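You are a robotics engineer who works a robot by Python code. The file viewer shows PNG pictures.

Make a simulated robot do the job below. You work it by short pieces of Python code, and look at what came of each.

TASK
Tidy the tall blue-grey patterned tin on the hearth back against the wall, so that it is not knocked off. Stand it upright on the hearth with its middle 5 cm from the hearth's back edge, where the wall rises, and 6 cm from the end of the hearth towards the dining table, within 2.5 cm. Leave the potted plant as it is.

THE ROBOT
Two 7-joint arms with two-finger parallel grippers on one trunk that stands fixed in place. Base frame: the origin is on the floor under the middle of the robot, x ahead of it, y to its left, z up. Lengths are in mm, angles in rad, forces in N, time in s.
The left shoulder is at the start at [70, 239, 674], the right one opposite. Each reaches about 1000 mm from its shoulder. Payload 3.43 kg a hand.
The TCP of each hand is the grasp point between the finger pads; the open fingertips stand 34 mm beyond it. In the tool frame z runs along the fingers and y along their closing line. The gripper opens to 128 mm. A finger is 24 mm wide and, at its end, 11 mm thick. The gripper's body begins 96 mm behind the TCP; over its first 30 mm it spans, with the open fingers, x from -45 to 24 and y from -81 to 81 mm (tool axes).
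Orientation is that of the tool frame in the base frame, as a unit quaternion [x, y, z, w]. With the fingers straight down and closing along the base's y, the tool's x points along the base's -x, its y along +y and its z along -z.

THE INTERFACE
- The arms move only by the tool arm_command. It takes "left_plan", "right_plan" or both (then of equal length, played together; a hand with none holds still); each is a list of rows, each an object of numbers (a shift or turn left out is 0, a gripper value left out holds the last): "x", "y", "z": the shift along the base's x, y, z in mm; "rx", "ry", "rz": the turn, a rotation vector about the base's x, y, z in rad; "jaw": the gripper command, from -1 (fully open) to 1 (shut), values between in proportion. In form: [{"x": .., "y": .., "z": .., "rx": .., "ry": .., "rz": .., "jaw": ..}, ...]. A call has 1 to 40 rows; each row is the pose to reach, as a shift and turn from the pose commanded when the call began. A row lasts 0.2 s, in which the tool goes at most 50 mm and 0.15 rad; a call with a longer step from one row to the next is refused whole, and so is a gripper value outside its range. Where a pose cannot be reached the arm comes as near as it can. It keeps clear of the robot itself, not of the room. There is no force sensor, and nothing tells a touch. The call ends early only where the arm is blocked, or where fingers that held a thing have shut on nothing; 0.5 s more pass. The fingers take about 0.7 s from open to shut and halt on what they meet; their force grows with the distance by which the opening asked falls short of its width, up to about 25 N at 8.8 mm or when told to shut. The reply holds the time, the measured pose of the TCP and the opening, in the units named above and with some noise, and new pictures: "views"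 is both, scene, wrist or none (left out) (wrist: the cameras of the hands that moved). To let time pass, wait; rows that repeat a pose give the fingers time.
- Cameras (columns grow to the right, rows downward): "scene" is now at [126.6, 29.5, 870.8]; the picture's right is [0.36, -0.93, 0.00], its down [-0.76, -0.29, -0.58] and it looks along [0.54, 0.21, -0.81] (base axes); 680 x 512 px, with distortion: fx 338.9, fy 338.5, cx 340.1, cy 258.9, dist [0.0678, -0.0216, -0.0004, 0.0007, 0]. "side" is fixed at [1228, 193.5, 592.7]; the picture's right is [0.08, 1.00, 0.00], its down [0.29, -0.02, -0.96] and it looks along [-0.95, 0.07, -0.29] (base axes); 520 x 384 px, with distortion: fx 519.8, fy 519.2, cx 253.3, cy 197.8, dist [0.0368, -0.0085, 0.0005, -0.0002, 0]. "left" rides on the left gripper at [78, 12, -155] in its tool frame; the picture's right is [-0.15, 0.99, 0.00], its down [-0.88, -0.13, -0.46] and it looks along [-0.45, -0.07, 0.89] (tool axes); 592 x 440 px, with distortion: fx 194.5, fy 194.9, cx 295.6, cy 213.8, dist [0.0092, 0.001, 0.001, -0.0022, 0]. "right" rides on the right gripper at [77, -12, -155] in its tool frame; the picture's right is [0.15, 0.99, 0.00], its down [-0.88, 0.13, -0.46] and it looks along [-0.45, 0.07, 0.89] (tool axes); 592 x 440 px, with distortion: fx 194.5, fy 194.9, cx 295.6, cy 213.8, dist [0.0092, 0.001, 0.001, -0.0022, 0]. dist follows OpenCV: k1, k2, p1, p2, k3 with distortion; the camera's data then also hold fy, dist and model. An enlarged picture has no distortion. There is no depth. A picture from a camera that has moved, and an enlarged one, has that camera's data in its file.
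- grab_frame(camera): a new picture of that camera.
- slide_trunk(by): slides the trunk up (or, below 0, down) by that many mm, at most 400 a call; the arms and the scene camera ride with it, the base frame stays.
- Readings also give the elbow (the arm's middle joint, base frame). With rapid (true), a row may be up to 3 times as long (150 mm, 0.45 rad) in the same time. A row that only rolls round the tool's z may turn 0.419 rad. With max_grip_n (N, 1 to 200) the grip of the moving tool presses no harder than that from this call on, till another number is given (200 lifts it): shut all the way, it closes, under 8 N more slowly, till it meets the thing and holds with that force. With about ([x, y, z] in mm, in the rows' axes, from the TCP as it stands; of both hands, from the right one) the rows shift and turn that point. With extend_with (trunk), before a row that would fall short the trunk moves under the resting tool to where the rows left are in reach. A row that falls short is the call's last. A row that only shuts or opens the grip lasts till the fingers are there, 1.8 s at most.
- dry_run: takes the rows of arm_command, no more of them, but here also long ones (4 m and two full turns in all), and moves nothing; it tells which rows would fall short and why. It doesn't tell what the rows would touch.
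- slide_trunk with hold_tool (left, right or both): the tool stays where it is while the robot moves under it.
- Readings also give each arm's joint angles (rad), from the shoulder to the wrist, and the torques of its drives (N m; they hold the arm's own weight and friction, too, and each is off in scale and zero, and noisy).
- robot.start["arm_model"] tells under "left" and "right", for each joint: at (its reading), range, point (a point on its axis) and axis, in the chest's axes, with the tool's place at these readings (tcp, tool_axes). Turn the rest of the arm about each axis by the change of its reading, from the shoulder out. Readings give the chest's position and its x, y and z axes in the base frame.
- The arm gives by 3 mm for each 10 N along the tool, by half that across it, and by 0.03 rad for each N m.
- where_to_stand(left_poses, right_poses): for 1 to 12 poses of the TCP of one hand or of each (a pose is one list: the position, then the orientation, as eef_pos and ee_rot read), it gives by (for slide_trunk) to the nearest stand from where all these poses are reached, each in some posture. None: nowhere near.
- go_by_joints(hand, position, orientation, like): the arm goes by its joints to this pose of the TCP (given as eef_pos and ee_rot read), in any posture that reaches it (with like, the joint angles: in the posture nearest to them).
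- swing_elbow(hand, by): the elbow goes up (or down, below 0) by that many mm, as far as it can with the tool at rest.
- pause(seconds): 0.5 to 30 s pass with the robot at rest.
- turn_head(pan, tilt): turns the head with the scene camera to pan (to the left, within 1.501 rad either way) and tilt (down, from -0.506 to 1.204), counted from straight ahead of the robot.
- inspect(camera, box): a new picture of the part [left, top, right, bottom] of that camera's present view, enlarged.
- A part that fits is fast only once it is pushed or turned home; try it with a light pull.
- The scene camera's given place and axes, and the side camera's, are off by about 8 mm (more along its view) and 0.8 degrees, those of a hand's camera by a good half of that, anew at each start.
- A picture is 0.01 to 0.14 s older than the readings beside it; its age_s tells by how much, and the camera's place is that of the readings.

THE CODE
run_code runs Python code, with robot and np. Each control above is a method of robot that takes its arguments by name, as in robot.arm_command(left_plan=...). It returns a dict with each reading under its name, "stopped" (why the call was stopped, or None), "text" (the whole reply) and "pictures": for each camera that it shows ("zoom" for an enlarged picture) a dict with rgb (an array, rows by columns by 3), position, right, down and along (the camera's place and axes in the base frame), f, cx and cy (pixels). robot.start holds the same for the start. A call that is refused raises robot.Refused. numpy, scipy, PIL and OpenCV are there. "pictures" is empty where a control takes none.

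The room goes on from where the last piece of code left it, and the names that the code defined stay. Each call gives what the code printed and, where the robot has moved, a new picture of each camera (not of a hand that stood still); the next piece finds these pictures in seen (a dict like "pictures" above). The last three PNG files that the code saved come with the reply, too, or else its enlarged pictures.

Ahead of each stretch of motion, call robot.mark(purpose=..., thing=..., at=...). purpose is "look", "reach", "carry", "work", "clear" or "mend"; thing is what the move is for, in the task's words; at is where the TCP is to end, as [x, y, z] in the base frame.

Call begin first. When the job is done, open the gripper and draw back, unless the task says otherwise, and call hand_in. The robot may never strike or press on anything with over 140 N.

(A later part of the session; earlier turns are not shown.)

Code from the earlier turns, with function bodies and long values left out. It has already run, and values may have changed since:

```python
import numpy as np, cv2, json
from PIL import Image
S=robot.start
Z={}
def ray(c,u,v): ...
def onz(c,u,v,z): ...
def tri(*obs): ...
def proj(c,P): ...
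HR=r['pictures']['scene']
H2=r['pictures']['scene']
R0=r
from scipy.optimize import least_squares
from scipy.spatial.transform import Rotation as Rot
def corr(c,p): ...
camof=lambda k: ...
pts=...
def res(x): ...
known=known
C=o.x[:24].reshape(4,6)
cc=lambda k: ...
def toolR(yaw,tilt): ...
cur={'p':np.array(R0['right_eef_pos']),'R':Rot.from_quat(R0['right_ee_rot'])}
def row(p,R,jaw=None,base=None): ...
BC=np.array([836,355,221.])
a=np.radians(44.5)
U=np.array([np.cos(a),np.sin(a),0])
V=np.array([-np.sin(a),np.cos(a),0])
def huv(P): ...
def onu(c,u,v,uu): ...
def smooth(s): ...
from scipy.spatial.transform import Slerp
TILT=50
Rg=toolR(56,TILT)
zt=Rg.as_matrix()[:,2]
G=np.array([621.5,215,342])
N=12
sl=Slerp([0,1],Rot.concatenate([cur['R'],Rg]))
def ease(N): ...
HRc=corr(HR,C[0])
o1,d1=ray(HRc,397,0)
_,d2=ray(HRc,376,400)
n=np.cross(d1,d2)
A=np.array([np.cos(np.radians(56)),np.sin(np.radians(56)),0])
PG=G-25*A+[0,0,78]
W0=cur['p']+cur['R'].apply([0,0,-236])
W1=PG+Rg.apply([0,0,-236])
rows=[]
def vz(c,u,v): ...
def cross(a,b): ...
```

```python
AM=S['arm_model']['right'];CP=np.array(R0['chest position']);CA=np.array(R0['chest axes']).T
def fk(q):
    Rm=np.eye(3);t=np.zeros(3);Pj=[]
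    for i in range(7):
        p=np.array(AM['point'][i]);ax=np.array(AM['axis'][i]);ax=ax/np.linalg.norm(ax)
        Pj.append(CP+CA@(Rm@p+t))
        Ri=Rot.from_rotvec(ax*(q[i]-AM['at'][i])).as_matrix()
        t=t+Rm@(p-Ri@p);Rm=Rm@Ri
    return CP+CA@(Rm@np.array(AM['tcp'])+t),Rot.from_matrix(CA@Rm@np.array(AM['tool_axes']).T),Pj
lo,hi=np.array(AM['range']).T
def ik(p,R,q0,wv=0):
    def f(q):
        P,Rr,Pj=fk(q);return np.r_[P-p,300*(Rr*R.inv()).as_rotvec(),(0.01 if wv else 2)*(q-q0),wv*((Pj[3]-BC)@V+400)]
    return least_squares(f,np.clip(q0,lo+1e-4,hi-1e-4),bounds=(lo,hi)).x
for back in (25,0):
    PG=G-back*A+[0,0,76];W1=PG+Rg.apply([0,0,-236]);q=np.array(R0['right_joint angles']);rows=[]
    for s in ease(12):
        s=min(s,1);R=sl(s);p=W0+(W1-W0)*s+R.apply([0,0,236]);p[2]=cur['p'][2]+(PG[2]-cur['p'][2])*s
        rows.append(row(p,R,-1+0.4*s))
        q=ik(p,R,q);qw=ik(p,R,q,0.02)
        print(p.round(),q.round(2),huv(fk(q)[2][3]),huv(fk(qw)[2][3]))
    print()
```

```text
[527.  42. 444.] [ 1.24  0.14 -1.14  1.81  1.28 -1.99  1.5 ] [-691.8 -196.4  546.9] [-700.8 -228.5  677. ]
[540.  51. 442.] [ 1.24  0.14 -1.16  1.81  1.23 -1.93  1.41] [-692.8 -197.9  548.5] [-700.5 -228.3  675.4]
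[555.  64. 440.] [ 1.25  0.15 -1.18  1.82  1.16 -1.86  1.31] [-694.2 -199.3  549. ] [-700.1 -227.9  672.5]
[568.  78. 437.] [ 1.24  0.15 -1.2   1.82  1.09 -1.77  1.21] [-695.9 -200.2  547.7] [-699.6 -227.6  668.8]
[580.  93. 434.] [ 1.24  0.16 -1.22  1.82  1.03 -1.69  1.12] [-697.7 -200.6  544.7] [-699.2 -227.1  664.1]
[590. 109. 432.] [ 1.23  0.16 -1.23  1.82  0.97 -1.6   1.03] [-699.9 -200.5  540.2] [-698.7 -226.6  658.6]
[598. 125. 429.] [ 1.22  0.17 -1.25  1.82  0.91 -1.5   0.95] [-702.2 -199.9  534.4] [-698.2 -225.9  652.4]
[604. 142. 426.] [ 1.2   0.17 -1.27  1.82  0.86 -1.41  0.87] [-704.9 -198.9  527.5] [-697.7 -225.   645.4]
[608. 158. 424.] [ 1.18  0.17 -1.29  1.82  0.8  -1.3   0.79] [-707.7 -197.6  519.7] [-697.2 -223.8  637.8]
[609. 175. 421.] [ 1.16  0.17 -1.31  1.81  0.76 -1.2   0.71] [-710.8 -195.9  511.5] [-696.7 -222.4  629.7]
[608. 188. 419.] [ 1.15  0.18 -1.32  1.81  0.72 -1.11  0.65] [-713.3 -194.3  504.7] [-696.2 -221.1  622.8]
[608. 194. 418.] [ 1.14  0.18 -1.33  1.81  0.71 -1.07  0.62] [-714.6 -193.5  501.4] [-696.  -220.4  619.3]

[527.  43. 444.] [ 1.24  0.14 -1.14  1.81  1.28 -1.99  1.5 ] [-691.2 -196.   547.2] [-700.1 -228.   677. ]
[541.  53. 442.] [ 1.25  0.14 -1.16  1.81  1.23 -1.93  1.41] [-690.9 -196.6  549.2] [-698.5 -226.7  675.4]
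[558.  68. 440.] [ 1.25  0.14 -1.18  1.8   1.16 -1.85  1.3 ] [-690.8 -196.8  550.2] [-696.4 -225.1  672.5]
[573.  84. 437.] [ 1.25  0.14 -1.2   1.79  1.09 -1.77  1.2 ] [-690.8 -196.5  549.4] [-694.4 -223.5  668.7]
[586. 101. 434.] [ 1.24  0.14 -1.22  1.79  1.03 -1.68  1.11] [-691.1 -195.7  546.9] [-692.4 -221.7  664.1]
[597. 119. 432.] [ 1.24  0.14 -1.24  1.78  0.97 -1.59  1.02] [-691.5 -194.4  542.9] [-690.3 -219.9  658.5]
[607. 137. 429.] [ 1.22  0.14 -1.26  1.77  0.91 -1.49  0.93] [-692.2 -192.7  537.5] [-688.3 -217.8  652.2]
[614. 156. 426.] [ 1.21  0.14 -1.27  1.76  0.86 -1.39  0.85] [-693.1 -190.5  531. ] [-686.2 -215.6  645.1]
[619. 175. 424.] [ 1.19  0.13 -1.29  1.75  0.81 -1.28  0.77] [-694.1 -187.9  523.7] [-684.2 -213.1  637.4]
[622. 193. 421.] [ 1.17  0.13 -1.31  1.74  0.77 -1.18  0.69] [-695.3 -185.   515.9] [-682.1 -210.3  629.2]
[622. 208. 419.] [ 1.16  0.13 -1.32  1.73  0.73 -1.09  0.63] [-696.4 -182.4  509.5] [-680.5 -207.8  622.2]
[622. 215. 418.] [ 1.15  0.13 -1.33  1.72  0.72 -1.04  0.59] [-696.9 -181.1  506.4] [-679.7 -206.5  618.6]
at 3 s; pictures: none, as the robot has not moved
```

```python
PG=G-6*A+[0,0,76];W1=PG+Rg.apply([0,0,-236]);rows=[]
for s in ease(12):
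    s=min(s,1);R=sl(s);p=W0+(W1-W0)*s+R.apply([0,0,236]);p[2]=cur['p'][2]+(PG[2]-cur['p'][2])*s
    rows.append(row(p,R,-1+0.45*s))
robot.mark(purpose='reach',thing='tall blue-grey patterned tin',at=G.tolist())
r=robot.arm_command(right_plan=rows,views='both');print(r['text']);R1=r
cur={'p':PG.copy(),'R':Rg};print(huv(r['right_elbow']))
Z['r3']=robot.inspect(camera='right',box=[180,130,420,310])['pictures']['zoom']
Z['s8']=robot.inspect(camera='scene',box=[265,240,385,360])['pictures']['zoom']
Z['d6']=robot.inspect(camera='side',box=[140,150,360,370])['pictures']['zoom']
```

```text
time_s: 6.3
left_eef_pos: [347.8, 388.6, 460.3]
left_ee_rot: [0.0, 1.0, -0.001, -0.001]
left_grip_width: 128.1
left_joint angles: [0.485, 1.229, -0.218, 2.503, 1.618, -1.984, 1.063]
left_joint torques: [9.86, 13.06, 6.86, 0.45, 0.04, -0.02, 0.07]
left_elbow: [165.4, 642.5, 557.1]
right_eef_pos: [618.2, 209.5, 418.5]
right_ee_rot: [-0.427, 0.799, 0.199, 0.373]
right_grip_width: 99.7
right_joint angles: [1.218, 0.159, -1.428, 1.745, 0.726, -0.979, 0.681]
right_joint torques: [26.34, -3.18, 12.42, 3.99, -0.33, 0.61, 0.15]
right_elbow: [475.7, -275.7, 531.8]
right joints allow a turn about the tool's z of: [2.793, -5.76]
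trunk travel left (down, up): [-154.0, 786.0]
chest position: [3.1, 1.0, 679.2]
chest axes: [[1.0, 0.0, -0.0033], [0.0, 1.0, -0.0015], [0.0033, 0.0015, 1.0]]
head pan, tilt: [0.3, 0.7]
[-699.  -197.3  531.8]
at 6 s; pictures: scene, right, side, 033_zoom.png, 034_zoom.png, 035_zoom.png
```

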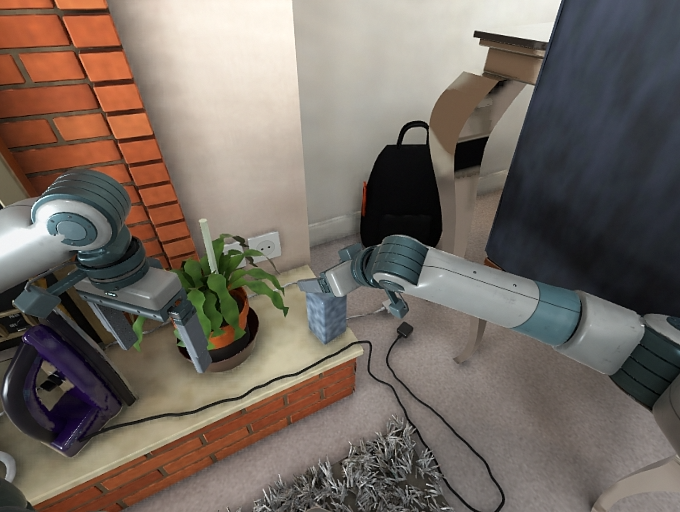

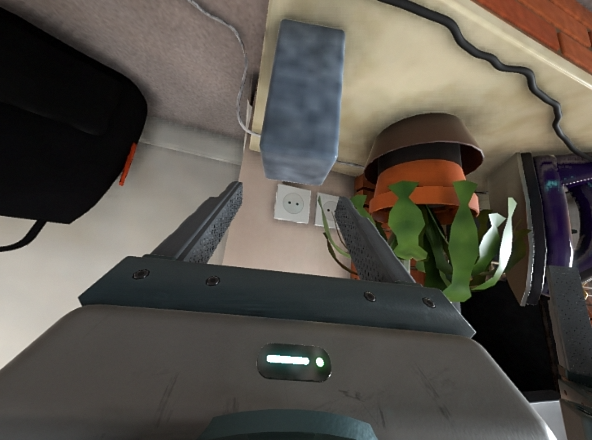

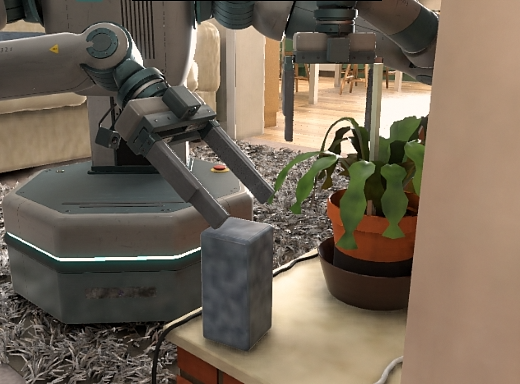

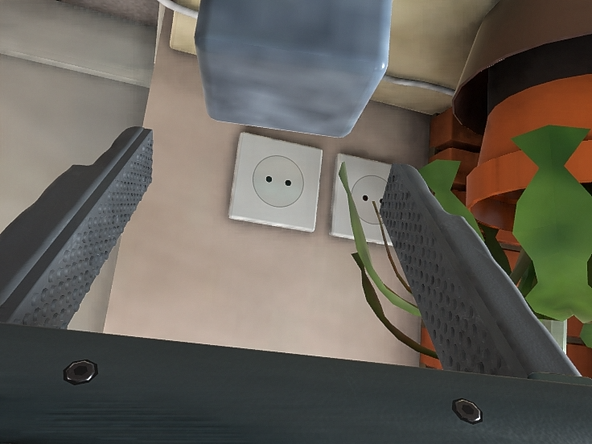

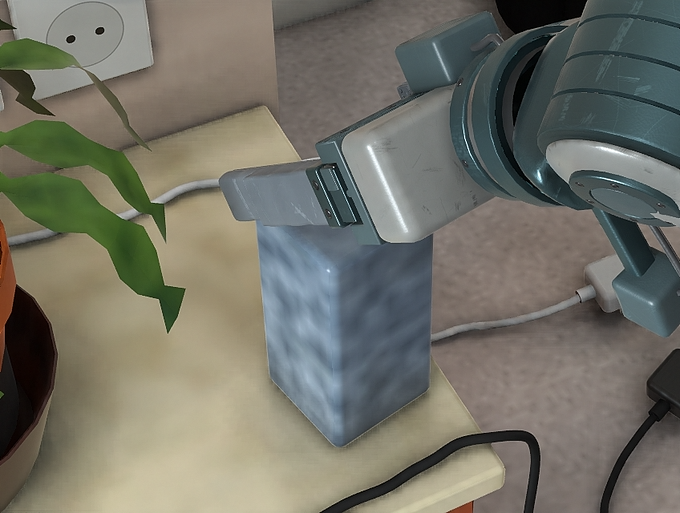

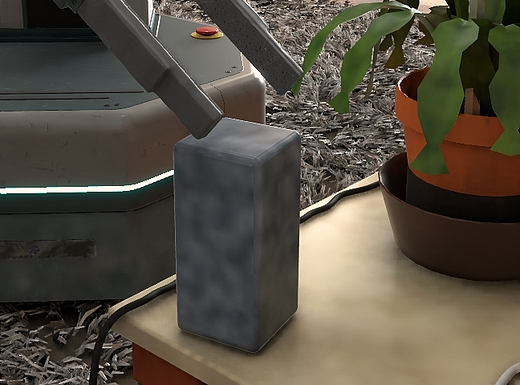

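```python
Z['r4']=robot.inspect(camera='right',box=[220,0,400,200])['pictures']['zoom']
Z['r5']=robot.inspect(camera='right',box=[225,100,315,170])['pictures']['zoom']
Z['r6']=robot.inspect(camera='right',box=[200,165,400,285])['pictures']['zoom']
```

```text
at 6 s; pictures: 037_zoom.png, 038_zoom.png, 039_zoom.png
```

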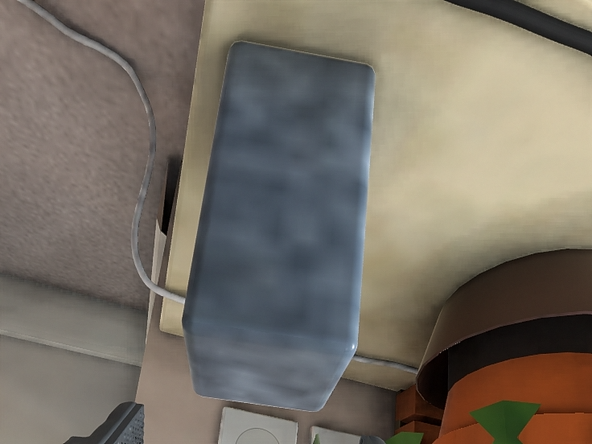

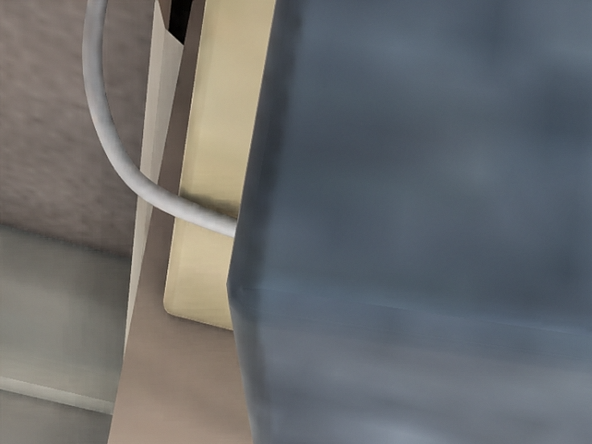

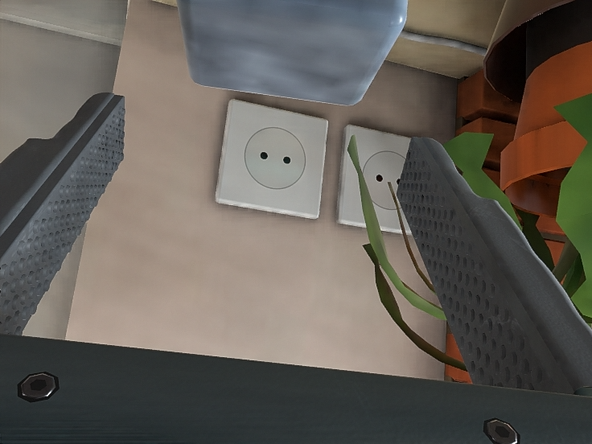

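```python
p1=np.array(R1['right_eef_pos']);Rr1=Rot.from_quat(R1['right_ee_rot'])
T1=lambda v:p1+Rr1.apply(v)
known2=[('r6',(124,128),T1([0,-50,34])),('r6',(405,169),T1([0,50,34]))]
known=known[:6]+known2
pts['t1']=pts['t1'][:3]+[('r4',360,353)]
pts['t2']=pts['t2'][:3]+[('r4',181,329)]
pts['t3']=pts['t3'][:3]+[('r4',195,396)]
pts['t4']=pts['t4'][:3]+[('r4',321,412)]
pts['b1']=[('s7',386,491),('r4',376,66)]
pts['b2']=[('s7',485,423),('r4',232,39),('d1',186,294)]
pts['bc']=[('s7',305,114),('s3',426,156),('r5',163,311)]
pts['so1']=[('s7',125,34),('r6',263.5,155.5),('s8',100,30)]
pts['so2']=[('s7',93,42.5),('r6',287,160),('s8',70,40)]
pts['leafC']=[('s7',179,163),('r1',414,296),('r6',353,136)]
pts['leafCtop']=[('s7',100,66),('r6',402,290)]
names=list(pts)
x0=np.concatenate([np.zeros(24)]+[tri(*[(Z[k],u,v) for k,u,v in pts[n]])[0] for n in names])
o=least_squares(res,x0,loss='soft_l1',x_scale='jac')
C=o.x[:24].reshape(4,6);print(C.round(3));print(res(o.x).round(1))
X=dict(zip(names,o.x[24:].reshape(-1,3)))
for n,P in X.items():print(n,P.round(1),huv(P))
TC=np.mean([X[k] for k in ['t1','t2','t3','t4']],0);print('tin',TC)
for a_,b_ in [('t1','t4'),('t2','t3'),('t2','t1'),('t3','t4'),('b2','b1'),('hc','bc')]:
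    d=X[b_]-X[a_];print(a_,b_,np.linalg.norm(d[:2]).round(1),np.degrees(np.arctan2(d[1],d[0])).round(1))
print([huv(onu(cc('r6'),*p,-150)) for p in [(348,150),(360,205),(375,255),(400,292),(440,320)]])
print('D',tri((cc('s7'),75,125),(cc('r6'),366,244)))
```

```text
[[ -2.292   4.955 -16.581   0.005  -0.01   -0.009]
 [ -1.188   0.165  -2.447   0.      0.001  -0.01 ]
 [  4.429  -2.436   0.665   0.001   0.008   0.001]
 [ -0.      0.      0.     -0.     -0.      0.   ]]
[-0.5  1.  -2.1  0.6 -1.1 -1.  -0.2  0.  -0.3  0.   0.1 -1.1  1.5 -0.8  0.2  0.3  1.7  0.2 -0.   0.   0.  -0.  -0.   0.  -0.1  0.3 -0.7  0.1  0.2
 -0.1 -0.5  0.1  0.5  0.2  0.6  1.   0.4  1.3 -0.4 -0.9 -0.1 -0.9  0.4  0.  -0.4 -0.4 -0.6  0.8 -0.3 -0.9 -0.5  1.1 -0.4  0.1  0.3 -0.7  0.5 -0.6
  0.1 -0.6  0.1 -0.3  0.2 -0.7 -0.6  0.8  0.1 -0.2  0.3  0.1 -0.2 -0.1  0.  -0.1  0.1  0.2 -0.1 -0.  -0.  -0.1  0.1 -0.1  0.1  0.2 -0.3 -0.5  0.
 -0.1 -0.1 -0.1 -0.1 -0.1  0.4 -0.2  0.2  0.1 -0.2 -0.2  0.  -0.  -0.  -0.1 -0.   0.  -0.   0.2 -0.1  0.1 -0.   0.   0.1 -0.1  0.3  0.2 -0.1  1.9
  0.8 -0.5  0.  -0.   0.  -0. ]
hc [599.9 121.5 220.7] [-332.    -1.1  220.7]
t1 [577.4 210.2 369.5] [-285.9   78.   369.5]
t2 [634.7 174.2 369.8] [-270.3   12.1  369.8]
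t3 [669.8 230.2 368.8] [-206.    27.4  368.8]
t4 [613.8 265.7 368.2] [-221.1   92.   368.2]
stick [530.9 410.  564. ] [-179.1  253.   564. ]
b1 [578.9 210.8 223.3] [-284.5   77.3  223.3]
b2 [635.1 175.  222.6] [-269.5   12.5  222.6]
bc [840.  360.3 220.1] [  6.6   0.9 220.1]
so1 [758.8 433.6 330. ] [  0.  110.2 330. ]
so2 [745.  447.2 329.9] [ -0.3 129.6 329.9]
leafC [645.9 341.6 352. ] [-145.   123.7  352. ]
leafCtop [619.6 360.3 431.9] [-150.6  155.4  431.9]
tin [623.9415144  220.06412882 369.05609369]
t1 t4 66.4 56.7
t2 t3 66.1 57.9
t2 t1 67.8 147.8
t3 t4 66.3 147.6
b2 b1 66.6 147.5
hc bc 338.6 44.8
[array([-150. ,  118.6,  362.8]), array([-150. ,  128.1,  391.1]), array([-150. ,  138.8,  415.9]), array([-150. ,  154.6,  433. ]), array([-150. ,  179. ,  444.6])]
D (array([635.3, 380. , 396.1]), [16.0, 16.0])
at 6 s; pictures: none, as the robot has not moved
```

```python
YG=57.5;Rg=toolR(YG,TILT);A=np.array([np.cos(np.radians(YG)),np.sin(np.radians(YG)),0])
G=np.array([624,220,345.])-2*A
def line(p1,R1_,N,j0=None,j1=None,start=None):
    st=start or cur
    sl=Slerp([0,1],Rot.concatenate([st['R'],R1_]))
    return [row(st['p']+(np.array(p1)-st['p'])*min(s,1),sl(min(s,1)),None if j0 is None else j0+(j1-j0)*min(s,1)) for s in ease(N)]
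def H(u,v,z):
    P=BC+u*U+v*V;P[2]=z;return P
print(robot.dry_run(right_plan=[row(G,Rg),row(H(-150,35,370),toolR(45,TILT)),row(H(-45,55,368),toolR(40,TILT)),row(H(-45,55,344),toolR(40,TILT))])['text'])
print(robot.dry_run(right_plan=[row(G,Rg),row(H(-150,35,370),toolR(45,TILT)),row(H(-38,55,368),toolR(40,TILT)),row(H(-38,55,344),toolR(40,TILT))])['text'])
print(robot.dry_run(right_plan=[row(G,Rg),row(H(-150,35,370),toolR(45,53)),row(H(-38,55,368),toolR(40,53)),row(H(-38,55,344),toolR(40,53))])['text'])
```

```text
right hand would fall short: row 3, 4 (row 3: joint 2 at its end (1 is at the shoulder); short by 12.0 mm and 0.017 rad; the last pose is in reach with the trunk moved by -100.0 mm; with extend_with the robot looks for a place from which the rows are in reach)
right hand would fall short: row 3, 4 (row 3: joint 2 at its end (1 is at the shoulder); short by 17.0 mm and 0.017 rad; no clear posture reaches the last pose from here; with extend_with the robot looks for a place from which the rows are in reach)
right hand would fall short: row 3, 4 (row 3: the arm would meet the robot's body; short by 13.0 mm and 0.017 rad; the last pose is in reach with the trunk moved by -100.0 mm; with extend_with the robot looks for a place from which the rows are in reach)
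at 6 s; pictures: scene, side
```

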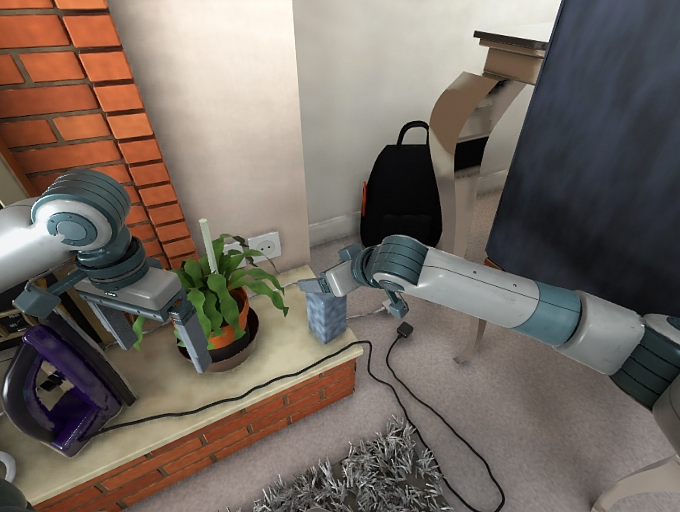

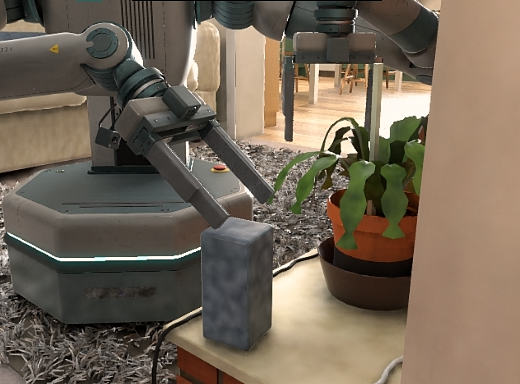

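```python
G=np.array([624,220,353.])-14*A
for tilt in (50,53,56):
  for yaw in (40,43):
    for uu in (-59,-54):
        Rt=toolR(yaw,tilt)
        print(tilt,yaw,uu,robot.dry_run(right_plan=[row(G,toolR(YG,tilt)),row(H(-160,40,378),toolR(45,tilt)),row(H(uu,55,370),Rt),row(H(uu,55,352),Rt)])['text'][:150])
```

```text
50 40 -59 every row is in reach
50 40 -54 right hand would fall short: row 4 (row 4: the arm would meet the robot's body; short by 15.0 mm and 0.0 rad; the last pose is in reach with the trunk
50 43 -59 every row is in reach
50 43 -54 every row is in reach
53 40 -59 every row is in reach
53 40 -54 every row is in reach
53 43 -59 every row is in reach
53 43 -54 every row is in reach
56 40 -59 every row is in reach
56 40 -54 every row is in reach
56 43 -59 every row is in reach
56 43 -54 every row is in reach
at 6 s; pictures: scene, side
```

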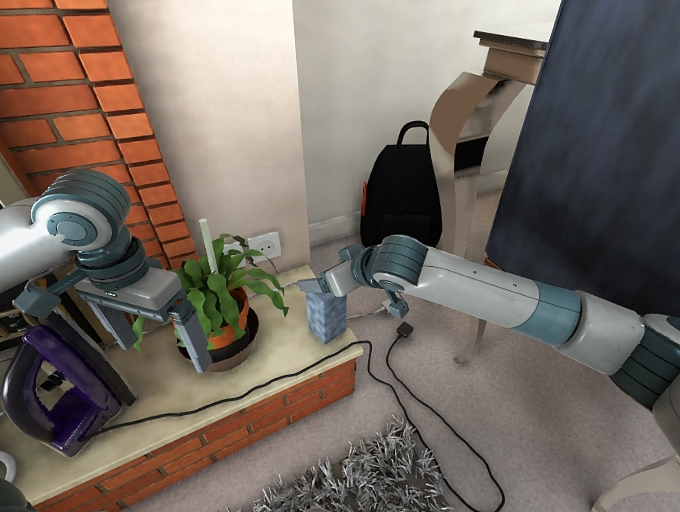

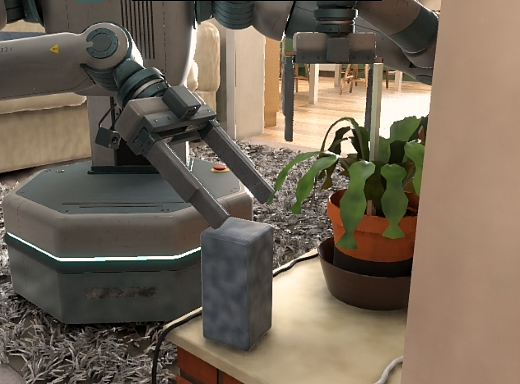

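```python
TILT=53;Rg=toolR(YG,TILT)
G=np.array([624,220,352.])-14*A
rows=line(G,Rg,6)
rows.append(row(G,Rg,1))
robot.mark(purpose='reach',thing='tall blue-grey patterned tin',at=G.tolist())
r=robot.arm_command(right_plan=rows,views='both');print(r['text']);R2=r
cur={'p':G.copy(),'R':Rg};print(huv(r['right_elbow']))
Z['d7']=robot.inspect(camera='side',box=[140,150,360,370])['pictures']['zoom']
Z['r7']=robot.inspect(camera='right',box=[160,40,440,300])['pictures']['zoom']
```

```text
time_s: 8.8
left_eef_pos: [347.8, 388.5, 460.3]
left_ee_rot: [0.0, 1.0, -0.001, -0.001]
left_grip_width: 128.1
left_joint angles: [0.485, 1.229, -0.218, 2.503, 1.618, -1.984, 1.063]
left_joint torques: [9.88, 13.16, 6.91, 0.42, 0.1, -0.02, 0.07]
left_elbow: [165.4, 642.5, 557.1]
right_eef_pos: [616.4, 207.7, 353.1]
right_ee_rot: [-0.433, 0.784, 0.215, 0.39]
right_grip_width: 69.7
right_joint angles: [1.093, 0.182, -1.457, 1.693, 0.606, -0.838, 0.637]
right_joint torques: [25.48, -3.63, 11.15, 5.18, -0.21, 0.79, 0.25]
right_elbow: [449.8, -287.4, 481.3]
right joints allow a turn about the tool's z of: [2.443, -5.585]
trunk travel left (down, up): [-154.0, 786.0]
chest position: [3.1, 1.0, 679.2]
chest axes: [[1.0, 0.0, -0.0032], [0.0, 1.0, -0.0015], [0.0032, 0.0015, 1.0]]
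head pan, tilt: [0.3, 0.7]
[-725.7 -187.5  481.3]
at 9 s; pictures: scene, right, side, 058_zoom.png, 059_zoom.png
```

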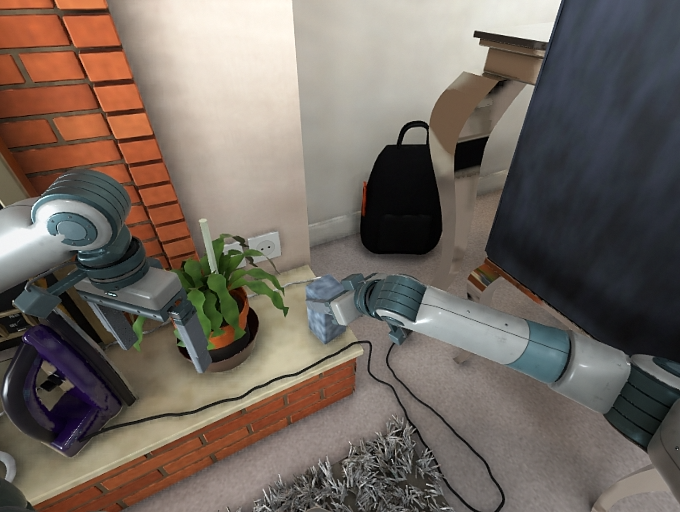

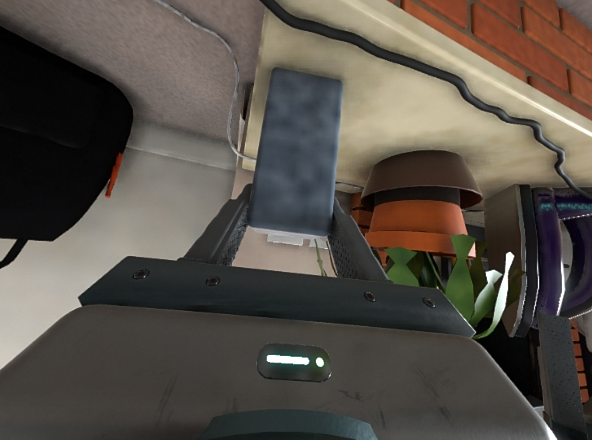

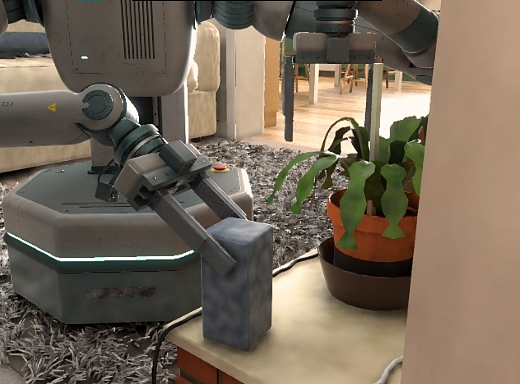

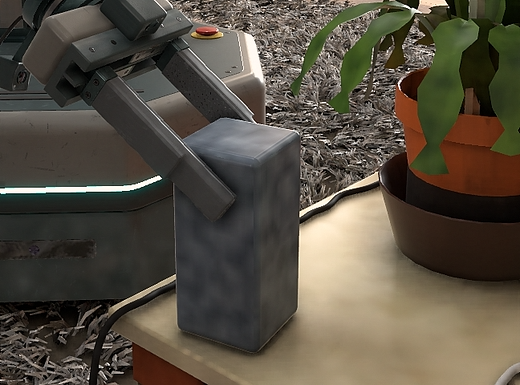

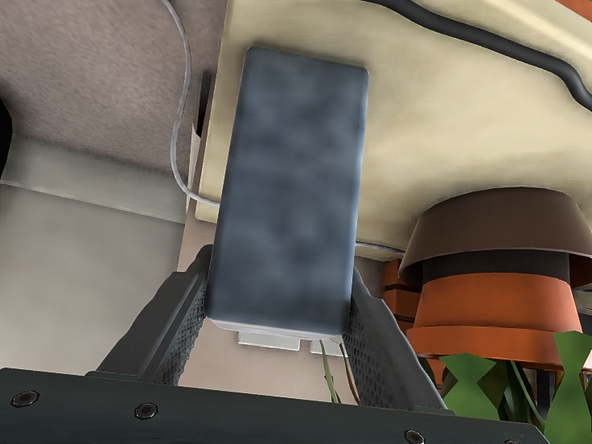

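```python
g=huv(G);print(g)
rows=[];N=13;YP=41.5
rows.append(row(G+[0,0,6],Rg))
for i,s in enumerate(ease(N)):
    s=min(s,1)
    u=g[0]+(-59-g[0])*s
    v=g[1]+(51-g[1])*s-9*np.sin(np.pi*s)
    z=352+[15,21,24][min(i,2)]-7*smooth(max(0,(s-0.5)/0.5))
    yaw=YG+(YP-YG)*smooth(min(1,s/0.6))
    P=H(u,v,z);Rt=toolR(yaw,TILT);rows.append(row(P,Rt))
d=robot.dry_run(right_plan=rows);print(d['text'])
if d['text'].startswith('every'):
    robot.mark(purpose='carry',thing='tall blue-grey patterned tin',at=H(-58,56,352).tolist())
    r=robot.arm_command(right_plan=rows,views='both');print(r['text']);R3=r
    cur={'p':P.copy(),'R':Rt};print(huv(r['right_eef_pos']))
    Z['d8']=robot.inspect(camera='side',box=[220,130,460,384])['pictures']['zoom']
    Z['r8']=robot.inspect(camera='right',box=[190,20,430,200])['pictures']['zoom']
    Z['s9']=robot.inspect(camera='scene',box=[240,200,370,330])['pictures']['zoom']
```

```text
[-259.5   49.2  352. ]
every row is in reach
time_s: 12.2
left_eef_pos: [347.8, 388.7, 460.3]
left_ee_rot: [0.0, 1.0, -0.001, -0.001]
left_grip_width: 128.1
left_joint angles: [0.487, 1.227, -0.22, 2.505, 1.618, -1.986, 1.065]
left_joint torques: [9.65, 12.02, 6.85, 0.4, 0.08, 0.06, 0.0]
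left_elbow: [168.9, 638.4, 557.4]
right_eef_pos: [758.7, 350.6, 368.9]
right_ee_rot: [-0.318, 0.838, 0.157, 0.416]
right_grip_width: 69.7
right_joint angles: [1.196, -0.358, -1.372, 0.759, 0.628, -0.696, 0.59]
right_joint torques: [28.29, -8.44, 7.89, 5.73, -0.48, 0.97, 0.19]
right_elbow: [434.1, -56.8, 536.9]
right joints allow a turn about the tool's z of: [0.698, -4.014]
trunk travel left (down, up): [-154.0, 786.0]
chest position: [2.5, 1.5, 679.4]
chest axes: [[1.0, 0.0, -0.0035], [0.0, 1.0, -0.0025], [0.0035, 0.0025, 1.0]]
head pan, tilt: [0.3, 0.7]
[-58.2  51.  368.9]
at 12 s; pictures: scene, right, side, 063_zoom.png, 064_zoom.png, 065_zoom.png
```

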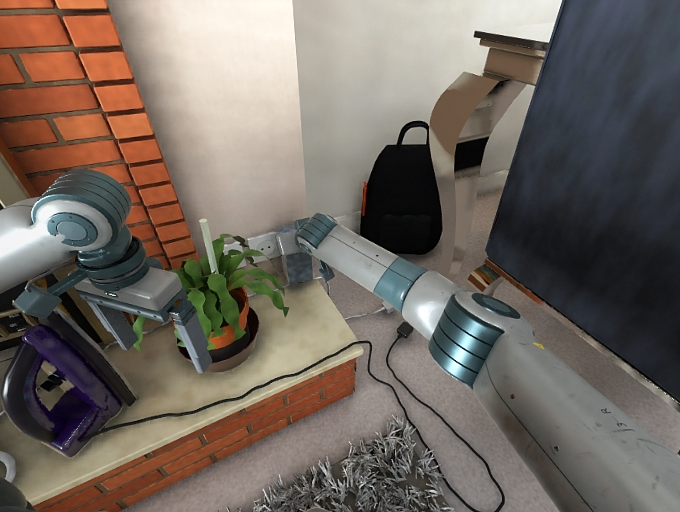

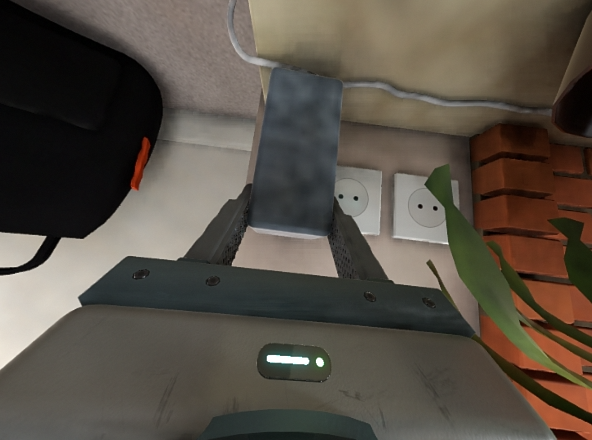

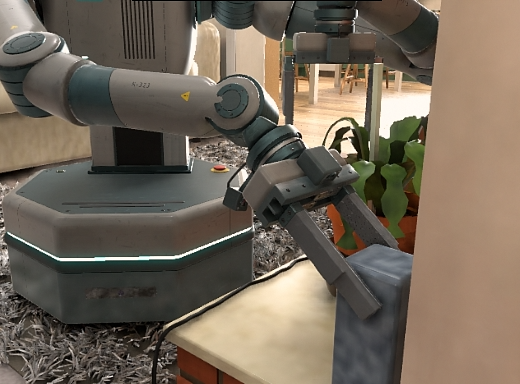

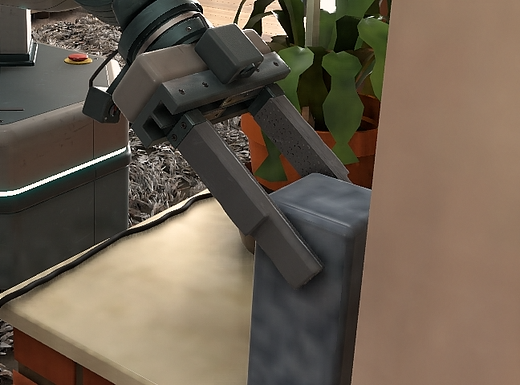

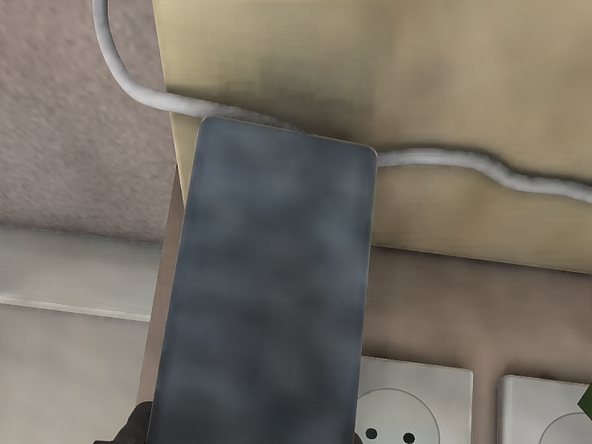

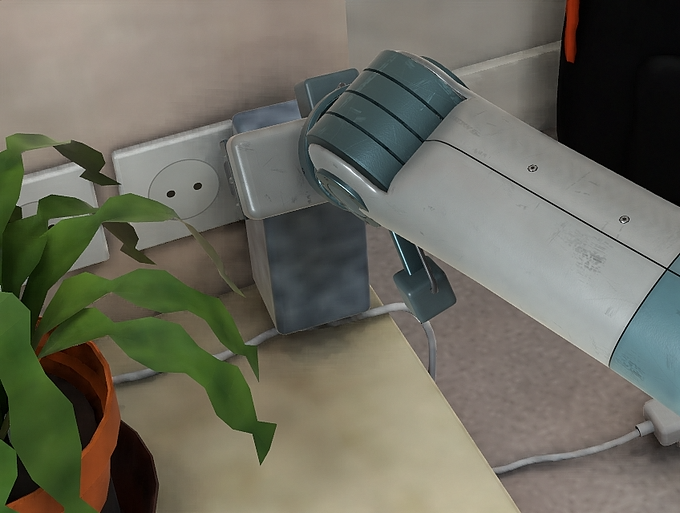

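```python
Z['R3']=R3['pictures']['right'];Z['R2']=R2['pictures']['right']
c=cc('r8')
print('end',[huv(onz(c,*p,221)) for p in [(153,3),(167,85),(186,200)]])
print('back',[huv(onz(c,*p,221)) for p in [(375,245),(480,259),(585,273)]])
print('cable',[huv(onz(c,*p,225)) for p in [(170,102),(210,109),(385,159),(440,157),(480,162),(510,181)]])
print('tin bottom',[huv(onz(c,*p,238)) for p in [(202,115),(378,147)]])
print('so1',huv(tri((c,371,434),(cc('r6'),263.5,155.5),(cc('s7'),125,34))[0]))
print('leaf',huv(tri((cc('R3'),425,187),(cc('r6'),353,136),(cc('s7'),179,163))[0]), huv(c['position']))
for uu in (-140,-155,-170):print([huv(onu(cc('R3'),*p,uu)) for p in [(447,225),(460,275),(500,325)]])
p3=np.array(R3['right_eef_pos']);Rr3=Rot.from_quat(R3['right_ee_rot'])
for v in [(24,68,-96),(24,68,-126),(24,-68,-96),(24,68,-78),(24,-68,-78)]:print(huv(p3+Rr3.apply(v)),proj(cc('R3'),p3+Rr3.apply(v)),proj(cc('s9'),p3+Rr3.apply(v)))
Z['r9']=robot.inspect(camera='right',box=[380,140,592,440])['pictures']['zoom']
Z['s10']=robot.inspect(camera='scene',box=[255,225,335,305])['pictures']['zoom']
```

```text
end [array([-97.4,   3.7, 221. ]), array([-69.6,   4.4, 221. ]), array([ -9.7,   5.6, 221. ])]
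back [array([  4.6, 107.5, 221. ]), array([  4.3, 165.7, 221. ]), array([  4.1, 224.5, 221. ])]
cable [array([-66.4,   5.7, 225. ]), array([-65.8,  21.5, 225. ]), array([-54.3,  95.2, 225. ]), array([-59. , 116.9, 225. ]), array([-59.3, 133.6, 225. ]), array([-52.1, 150.4, 225. ])]
tin bottom [array([-75.1,  20.8, 238. ]), array([-72.1,  87.9, 238. ])]
so1 [ -1.1 110.7 329.9]
leaf [-140.3  122.7  354.2] [-228.1   53.9  399. ]
[array([-140. ,  127.9,  379.2]), array([-140. ,  133.2,  401.3]), array([-140. ,  150. ,  420.1])]
[array([-155. ,  115.3,  382.5]), array([-155. ,  119.7,  400.9]), array([-155. ,  133.6,  416.5])]
[array([-170. ,  102.7,  385.9]), array([-170. ,  106.2,  400.5]), array([-170. ,  117.2,  412.9])]
[-145.5  123.7  407.8] [[450.07246468 290.28062487]] [[234.04107848 226.06398008]]
[-169.4  125.   425.9] [[529.5692066  379.27452657]] [[242.00353272 226.1907046 ]]
[-152.6  -12.1  408. ] [[100.29737633 253.11142381]] [[452.7516949  168.58309542]]
[-131.2  123.   396.9] [[424.04946023 261.03130134]] [[229.54022452 225.99234783]]
[-138.3  -12.8  397.1] [[136.75471545 227.10119835]] [[443.96812931 169.7002492 ]]
at 12 s; pictures: 067_zoom.png, 068_zoom.png
```

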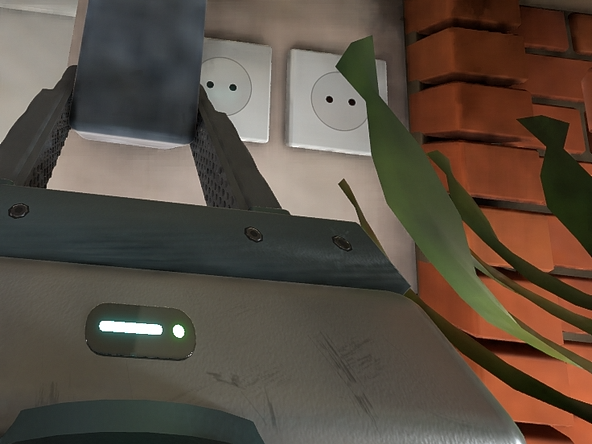

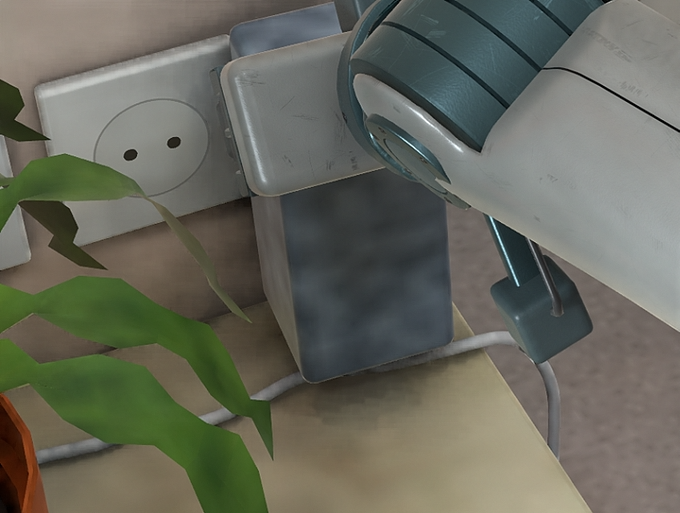

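```python
rows=[];YF=49
for s,z in [(0.2,368),(0.55,366),(0.87,363),(1,359.5),(1,356),(1,353.3),(1,351.5)]:
    P=H(-59-1.5*s,51+8.5*s,z);Rt=toolR(YP+(YF-YP)*s,TILT);rows.append(row(P,Rt))
d=robot.dry_run(right_plan=rows);print(d['text'])
if d['text'].startswith('every'):
    robot.mark(purpose='carry',thing='tall blue-grey patterned tin',at=P.tolist())
    r=robot.arm_command(right_plan=rows,views='both');print(r['text']);R4=r
    cur={'p':P.copy(),'R':Rt};print(huv(r['right_eef_pos']),(Rot.from_quat(r['right_ee_rot'])*Rt.inv()).as_rotvec())
    Z['d9']=robot.inspect(camera='side',box=[220,130,460,384])['pictures']['zoom']
    Z['r10']=robot.inspect(camera='right',box=[190,20,430,200])['pictures']['zoom']
    Z['s11']=robot.inspect(camera='scene',box=[255,225,335,305])['pictures']['zoom']
```

```text
every row is in reach
time_s: 13.9
left_eef_pos: [347.7, 388.4, 460.5]
left_ee_rot: [0.0, 1.0, -0.001, -0.001]
left_grip_width: 128.1
left_joint angles: [0.485, 1.227, -0.22, 2.503, 1.616, -1.984, 1.063]
left_joint torques: [9.25, 13.49, 6.85, 0.04, -0.02, 0.09, -0.02]
left_elbow: [168.9, 638.4, 557.4]
right_eef_pos: [749.9, 355.4, 357.6]
right_ee_rot: [-0.373, 0.814, 0.182, 0.407]
right_grip_width: 69.7
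right_joint angles: [1.18, -0.342, -1.374, 0.738, 0.794, -0.613, 0.356]
right_joint torques: [20.83, -6.51, 5.4, 4.0, 0.36, -0.48, 0.25]
right_elbow: [435.4, -65.9, 527.8]
right joints allow a turn about the tool's z of: [0.873, -3.84]
trunk travel left (down, up): [-154.0, 786.0]
chest position: [1.9, 0.3, 680.0]
chest axes: [[1.0, -0.0002, -0.0024], [0.0002, 1.0, -0.0019], [0.0024, 0.0019, 1.0]]
head pan, tilt: [0.3, 0.7]
[-61.1  60.6 357.6] [-0.00560915 -0.00482669  0.00049415]
at 14 s; pictures: scene, right, side, 071_zoom.png, 072_zoom.png, 073_zoom.png
```

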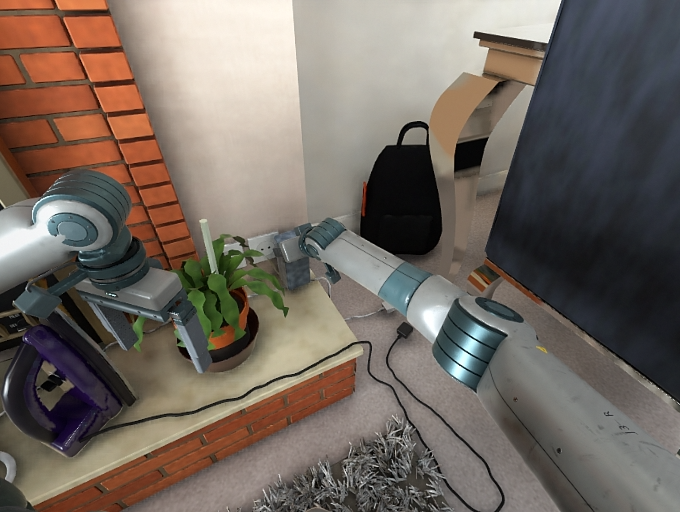

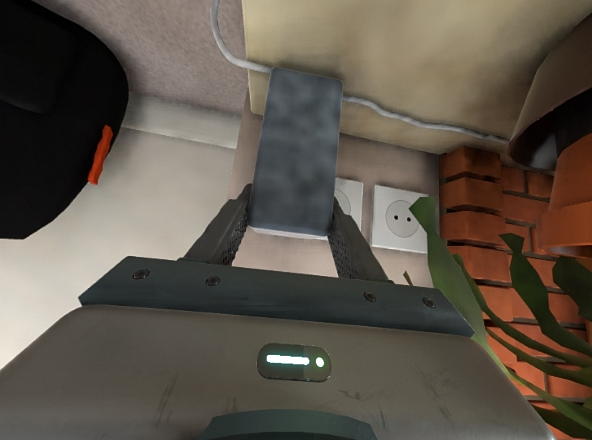

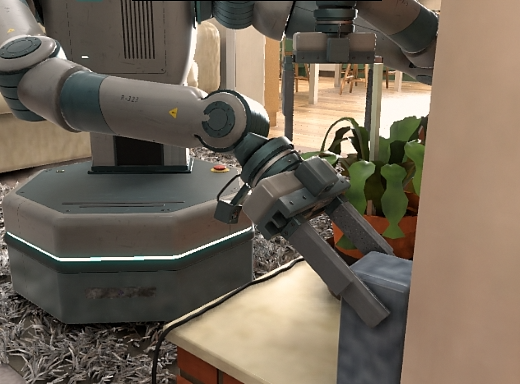

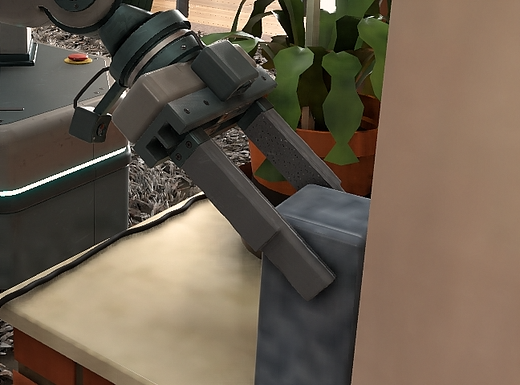

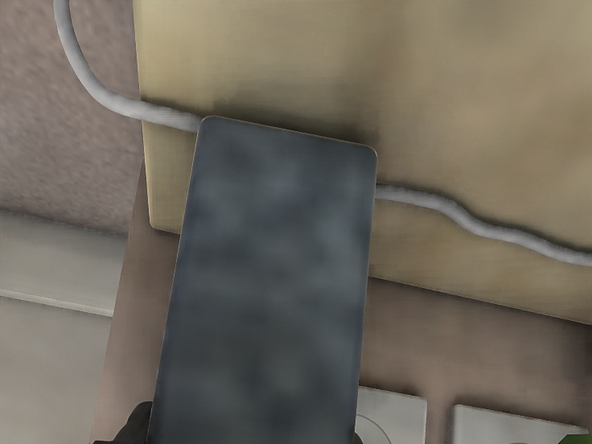

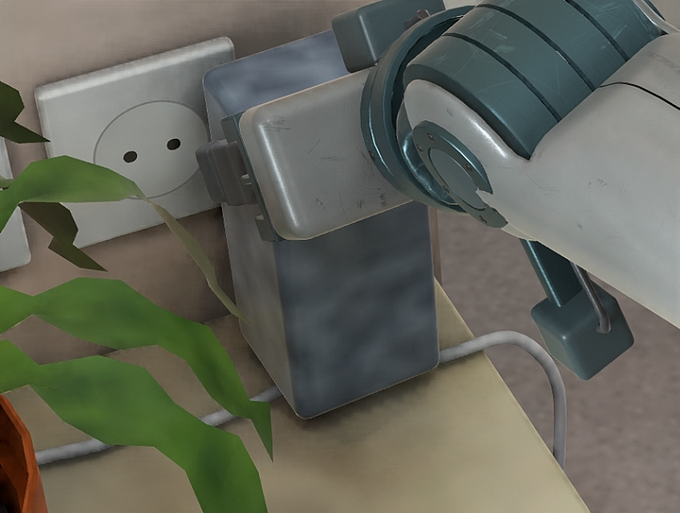

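```python
a_=cv2.cvtColor(Z['s10']['rgb'],cv2.COLOR_RGB2GRAY).astype(np.float32);b_=cv2.cvtColor(Z['s11']['rgb'],cv2.COLOR_RGB2GRAY).astype(np.float32)
def shift(a_,b_,box):
    l,t,r_,bt=box;w=np.eye(2,3,dtype=np.float32);w[:,2]=[l,t]
    try:
        c_,w=cv2.findTransformECC(a_[t:bt,l:r_],b_,w,cv2.MOTION_TRANSLATION,(3,100,1e-6),None,3);return (w[:,2]-[l,t]).round(2),round(c_,3)
    except Exception as e:return None
for n,bx in {'socket':(100,120,190,170),'socket corner':(28,70,80,110),'leafB':(250,420,285,470),'leafC':(120,180,200,240),'pot':(0,400,35,440),'lead air':(530,385,575,440),'lead edge':(485,330,505,352),'lead left':(48,430,100,470),'lead mid':(200,408,232,430),'hearth edge':(505,400,535,440)}.items():print(n,shift(a_,b_,bx))
c=cc('r10')
print('corner',huv(onz(c,150,227,221)),'end',huv(onz(c,133,3,221)),'back',huv(onz(c,372,277,221)),huv(onz(c,585,324,221)))
print('tin',huv(onz(c,202,115,227)),huv(onz(c,378,147,227)))
# plan view of the lead from the earlier head picture
def plan(c,z,u0=-130,u1=20,v0=-40,v1=200,k=4):
    vv,uu=np.meshgrid(np.arange(v1,v0,-1/k),np.arange(u1,u0,-1/k))
    P=BC+uu.reshape(-1,1)*U+vv.reshape(-1,1)*V;P[:,2]=z
    m=proj(c,P).reshape(*uu.shape,2).astype(np.float32)
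    im=cv2.remap(c['rgb'],m[...,0],m[...,1],cv2.INTER_CUBIC)
    for u in range(-120,20,20):cv2.line(im,(0,(u1-u)*k),(im.shape[1],(u1-u)*k),(255,0,0),1);cv2.putText(im,str(u),(0,(u1-u)*k),0,0.5,(255,255,0))
    for v in range(-20,200,20):cv2.line(im,((v1-v)*k,0),((v1-v)*k,im.shape[0]),(255,0,0),1);cv2.putText(im,str(v),((v1-v)*k,15),0,0.5,(255,255,0))
    return im
Image.fromarray(plan(cc('s3'),224)).save('plan1.png');Image.fromarray(plan(cc('r10'),224)).save('plan2.png')
Z['s12']=robot.inspect(camera='scene',box=[310,265,420,350])['pictures']['zoom'];Image.fromarray(Z['s12']['rgb']).save('s12.png')
```

```text
socket (array([-0.18,  1.8 ]), 0.985)
socket corner (array([0.25, 1.85]), 0.994)
leafB (array([-0.45,  1.2 ]), 0.97)
leafC (array([-0.5 ,  1.85]), 0.948)
pot (array([0.3 , 2.06]), 0.996)
lead air (array([ 6.09, 11.29]), 0.918)
lead edge (array([ 5.78, -0.52]), 0.988)
lead left (array([-0.08,  1.06]), 0.982)
lead mid (array([0.52, 1.54]), 0.972)
hearth edge (array([-1.9 , -0.59]), 0.995)
corner [  3.8   4.  221. ] end [-101.2    3.5  221. ] back [  4.  127.3 221. ] [  3.4 263.7 221. ]
tin [-74.8  27.4 227. ] [-80.9  93.8 227. ]
at 14 s; pictures: plan1.png, plan2.png, s12.png
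```

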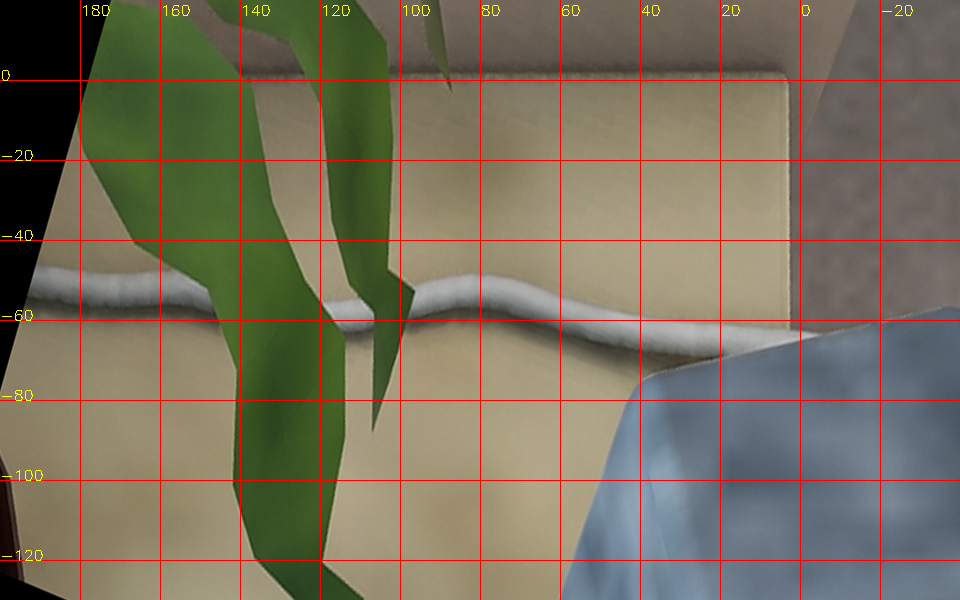

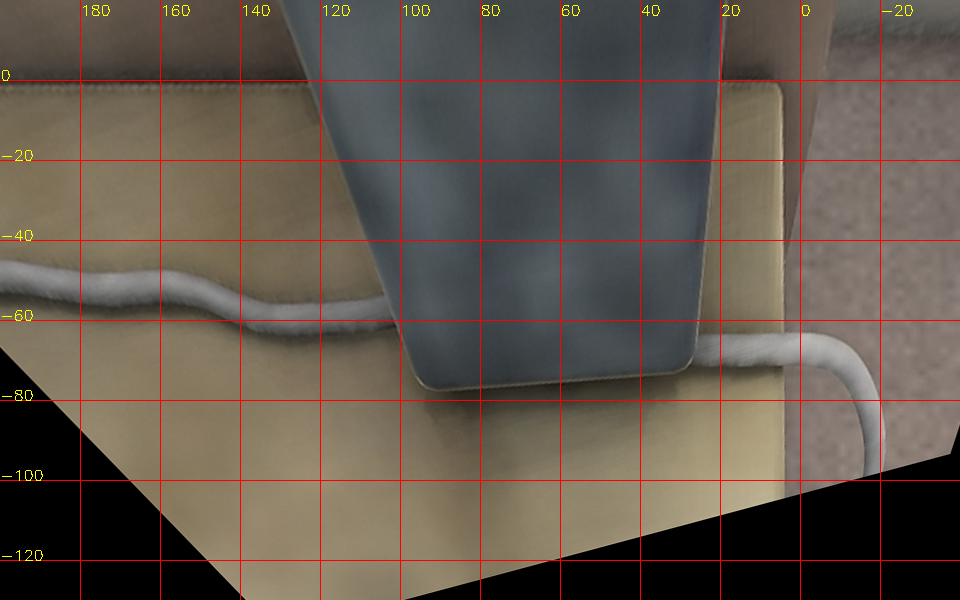

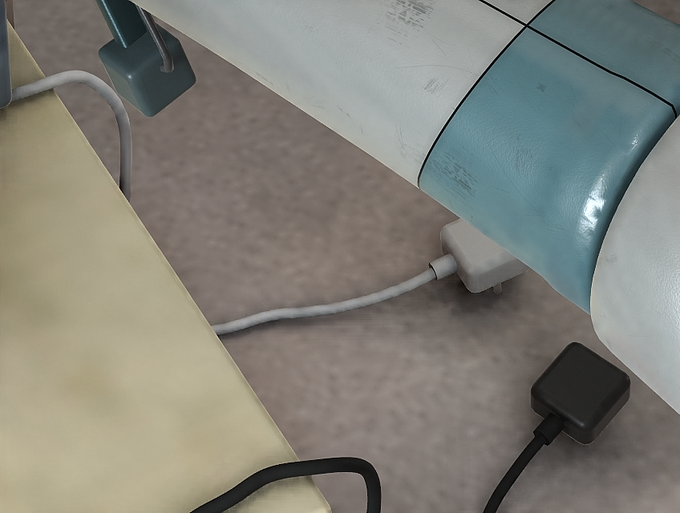

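```python
b2=cv2.warpAffine(b_,np.float32([[1,0,0],[0,1,-1.8]]),b_.shape[::-1])
ov=np.dstack([a_,b2,b2]).clip(0,255).astype(np.uint8)
Image.fromarray(ov[290:500,420:620]).resize((800,840),Image.BICUBIC).save('ov1.png')
Image.fromarray(ov[340:490,20:320]).resize((900,450),Image.BICUBIC).save('ov2.png')
def warp_to(cs,cd,z):
    h,w=cd['rgb'].shape[:2];uu,vv=np.meshgrid(np.arange(w),np.arange(h))
    D=((uu-cd['cx'])/cd['f'])[...,None]*cd['right']+((vv-cd['cy'])/cd['f'])[...,None]*cd['down']+cd['along']
    P=cd['position']+D*((z-cd['position'][2])/D[...,2:3])
    m=proj(cs,P.reshape(-1,3)).reshape(h,w,2).astype(np.float32)
    return cv2.remap(cs['rgb'],m[...,0],m[...,1],cv2.INTER_CUBIC)
g1=cv2.cvtColor(warp_to(cc('s8'),cc('s12'),10),cv2.COLOR_RGB2GRAY);g2=cv2.cvtColor(Z['s12']['rgb'],cv2.COLOR_RGB2GRAY)
Image.fromarray(np.dstack([g1,g2,g2])).save('ov3.png')
```

```text
at 14 s; pictures: ov1.png, ov2.png, ov3.png
```

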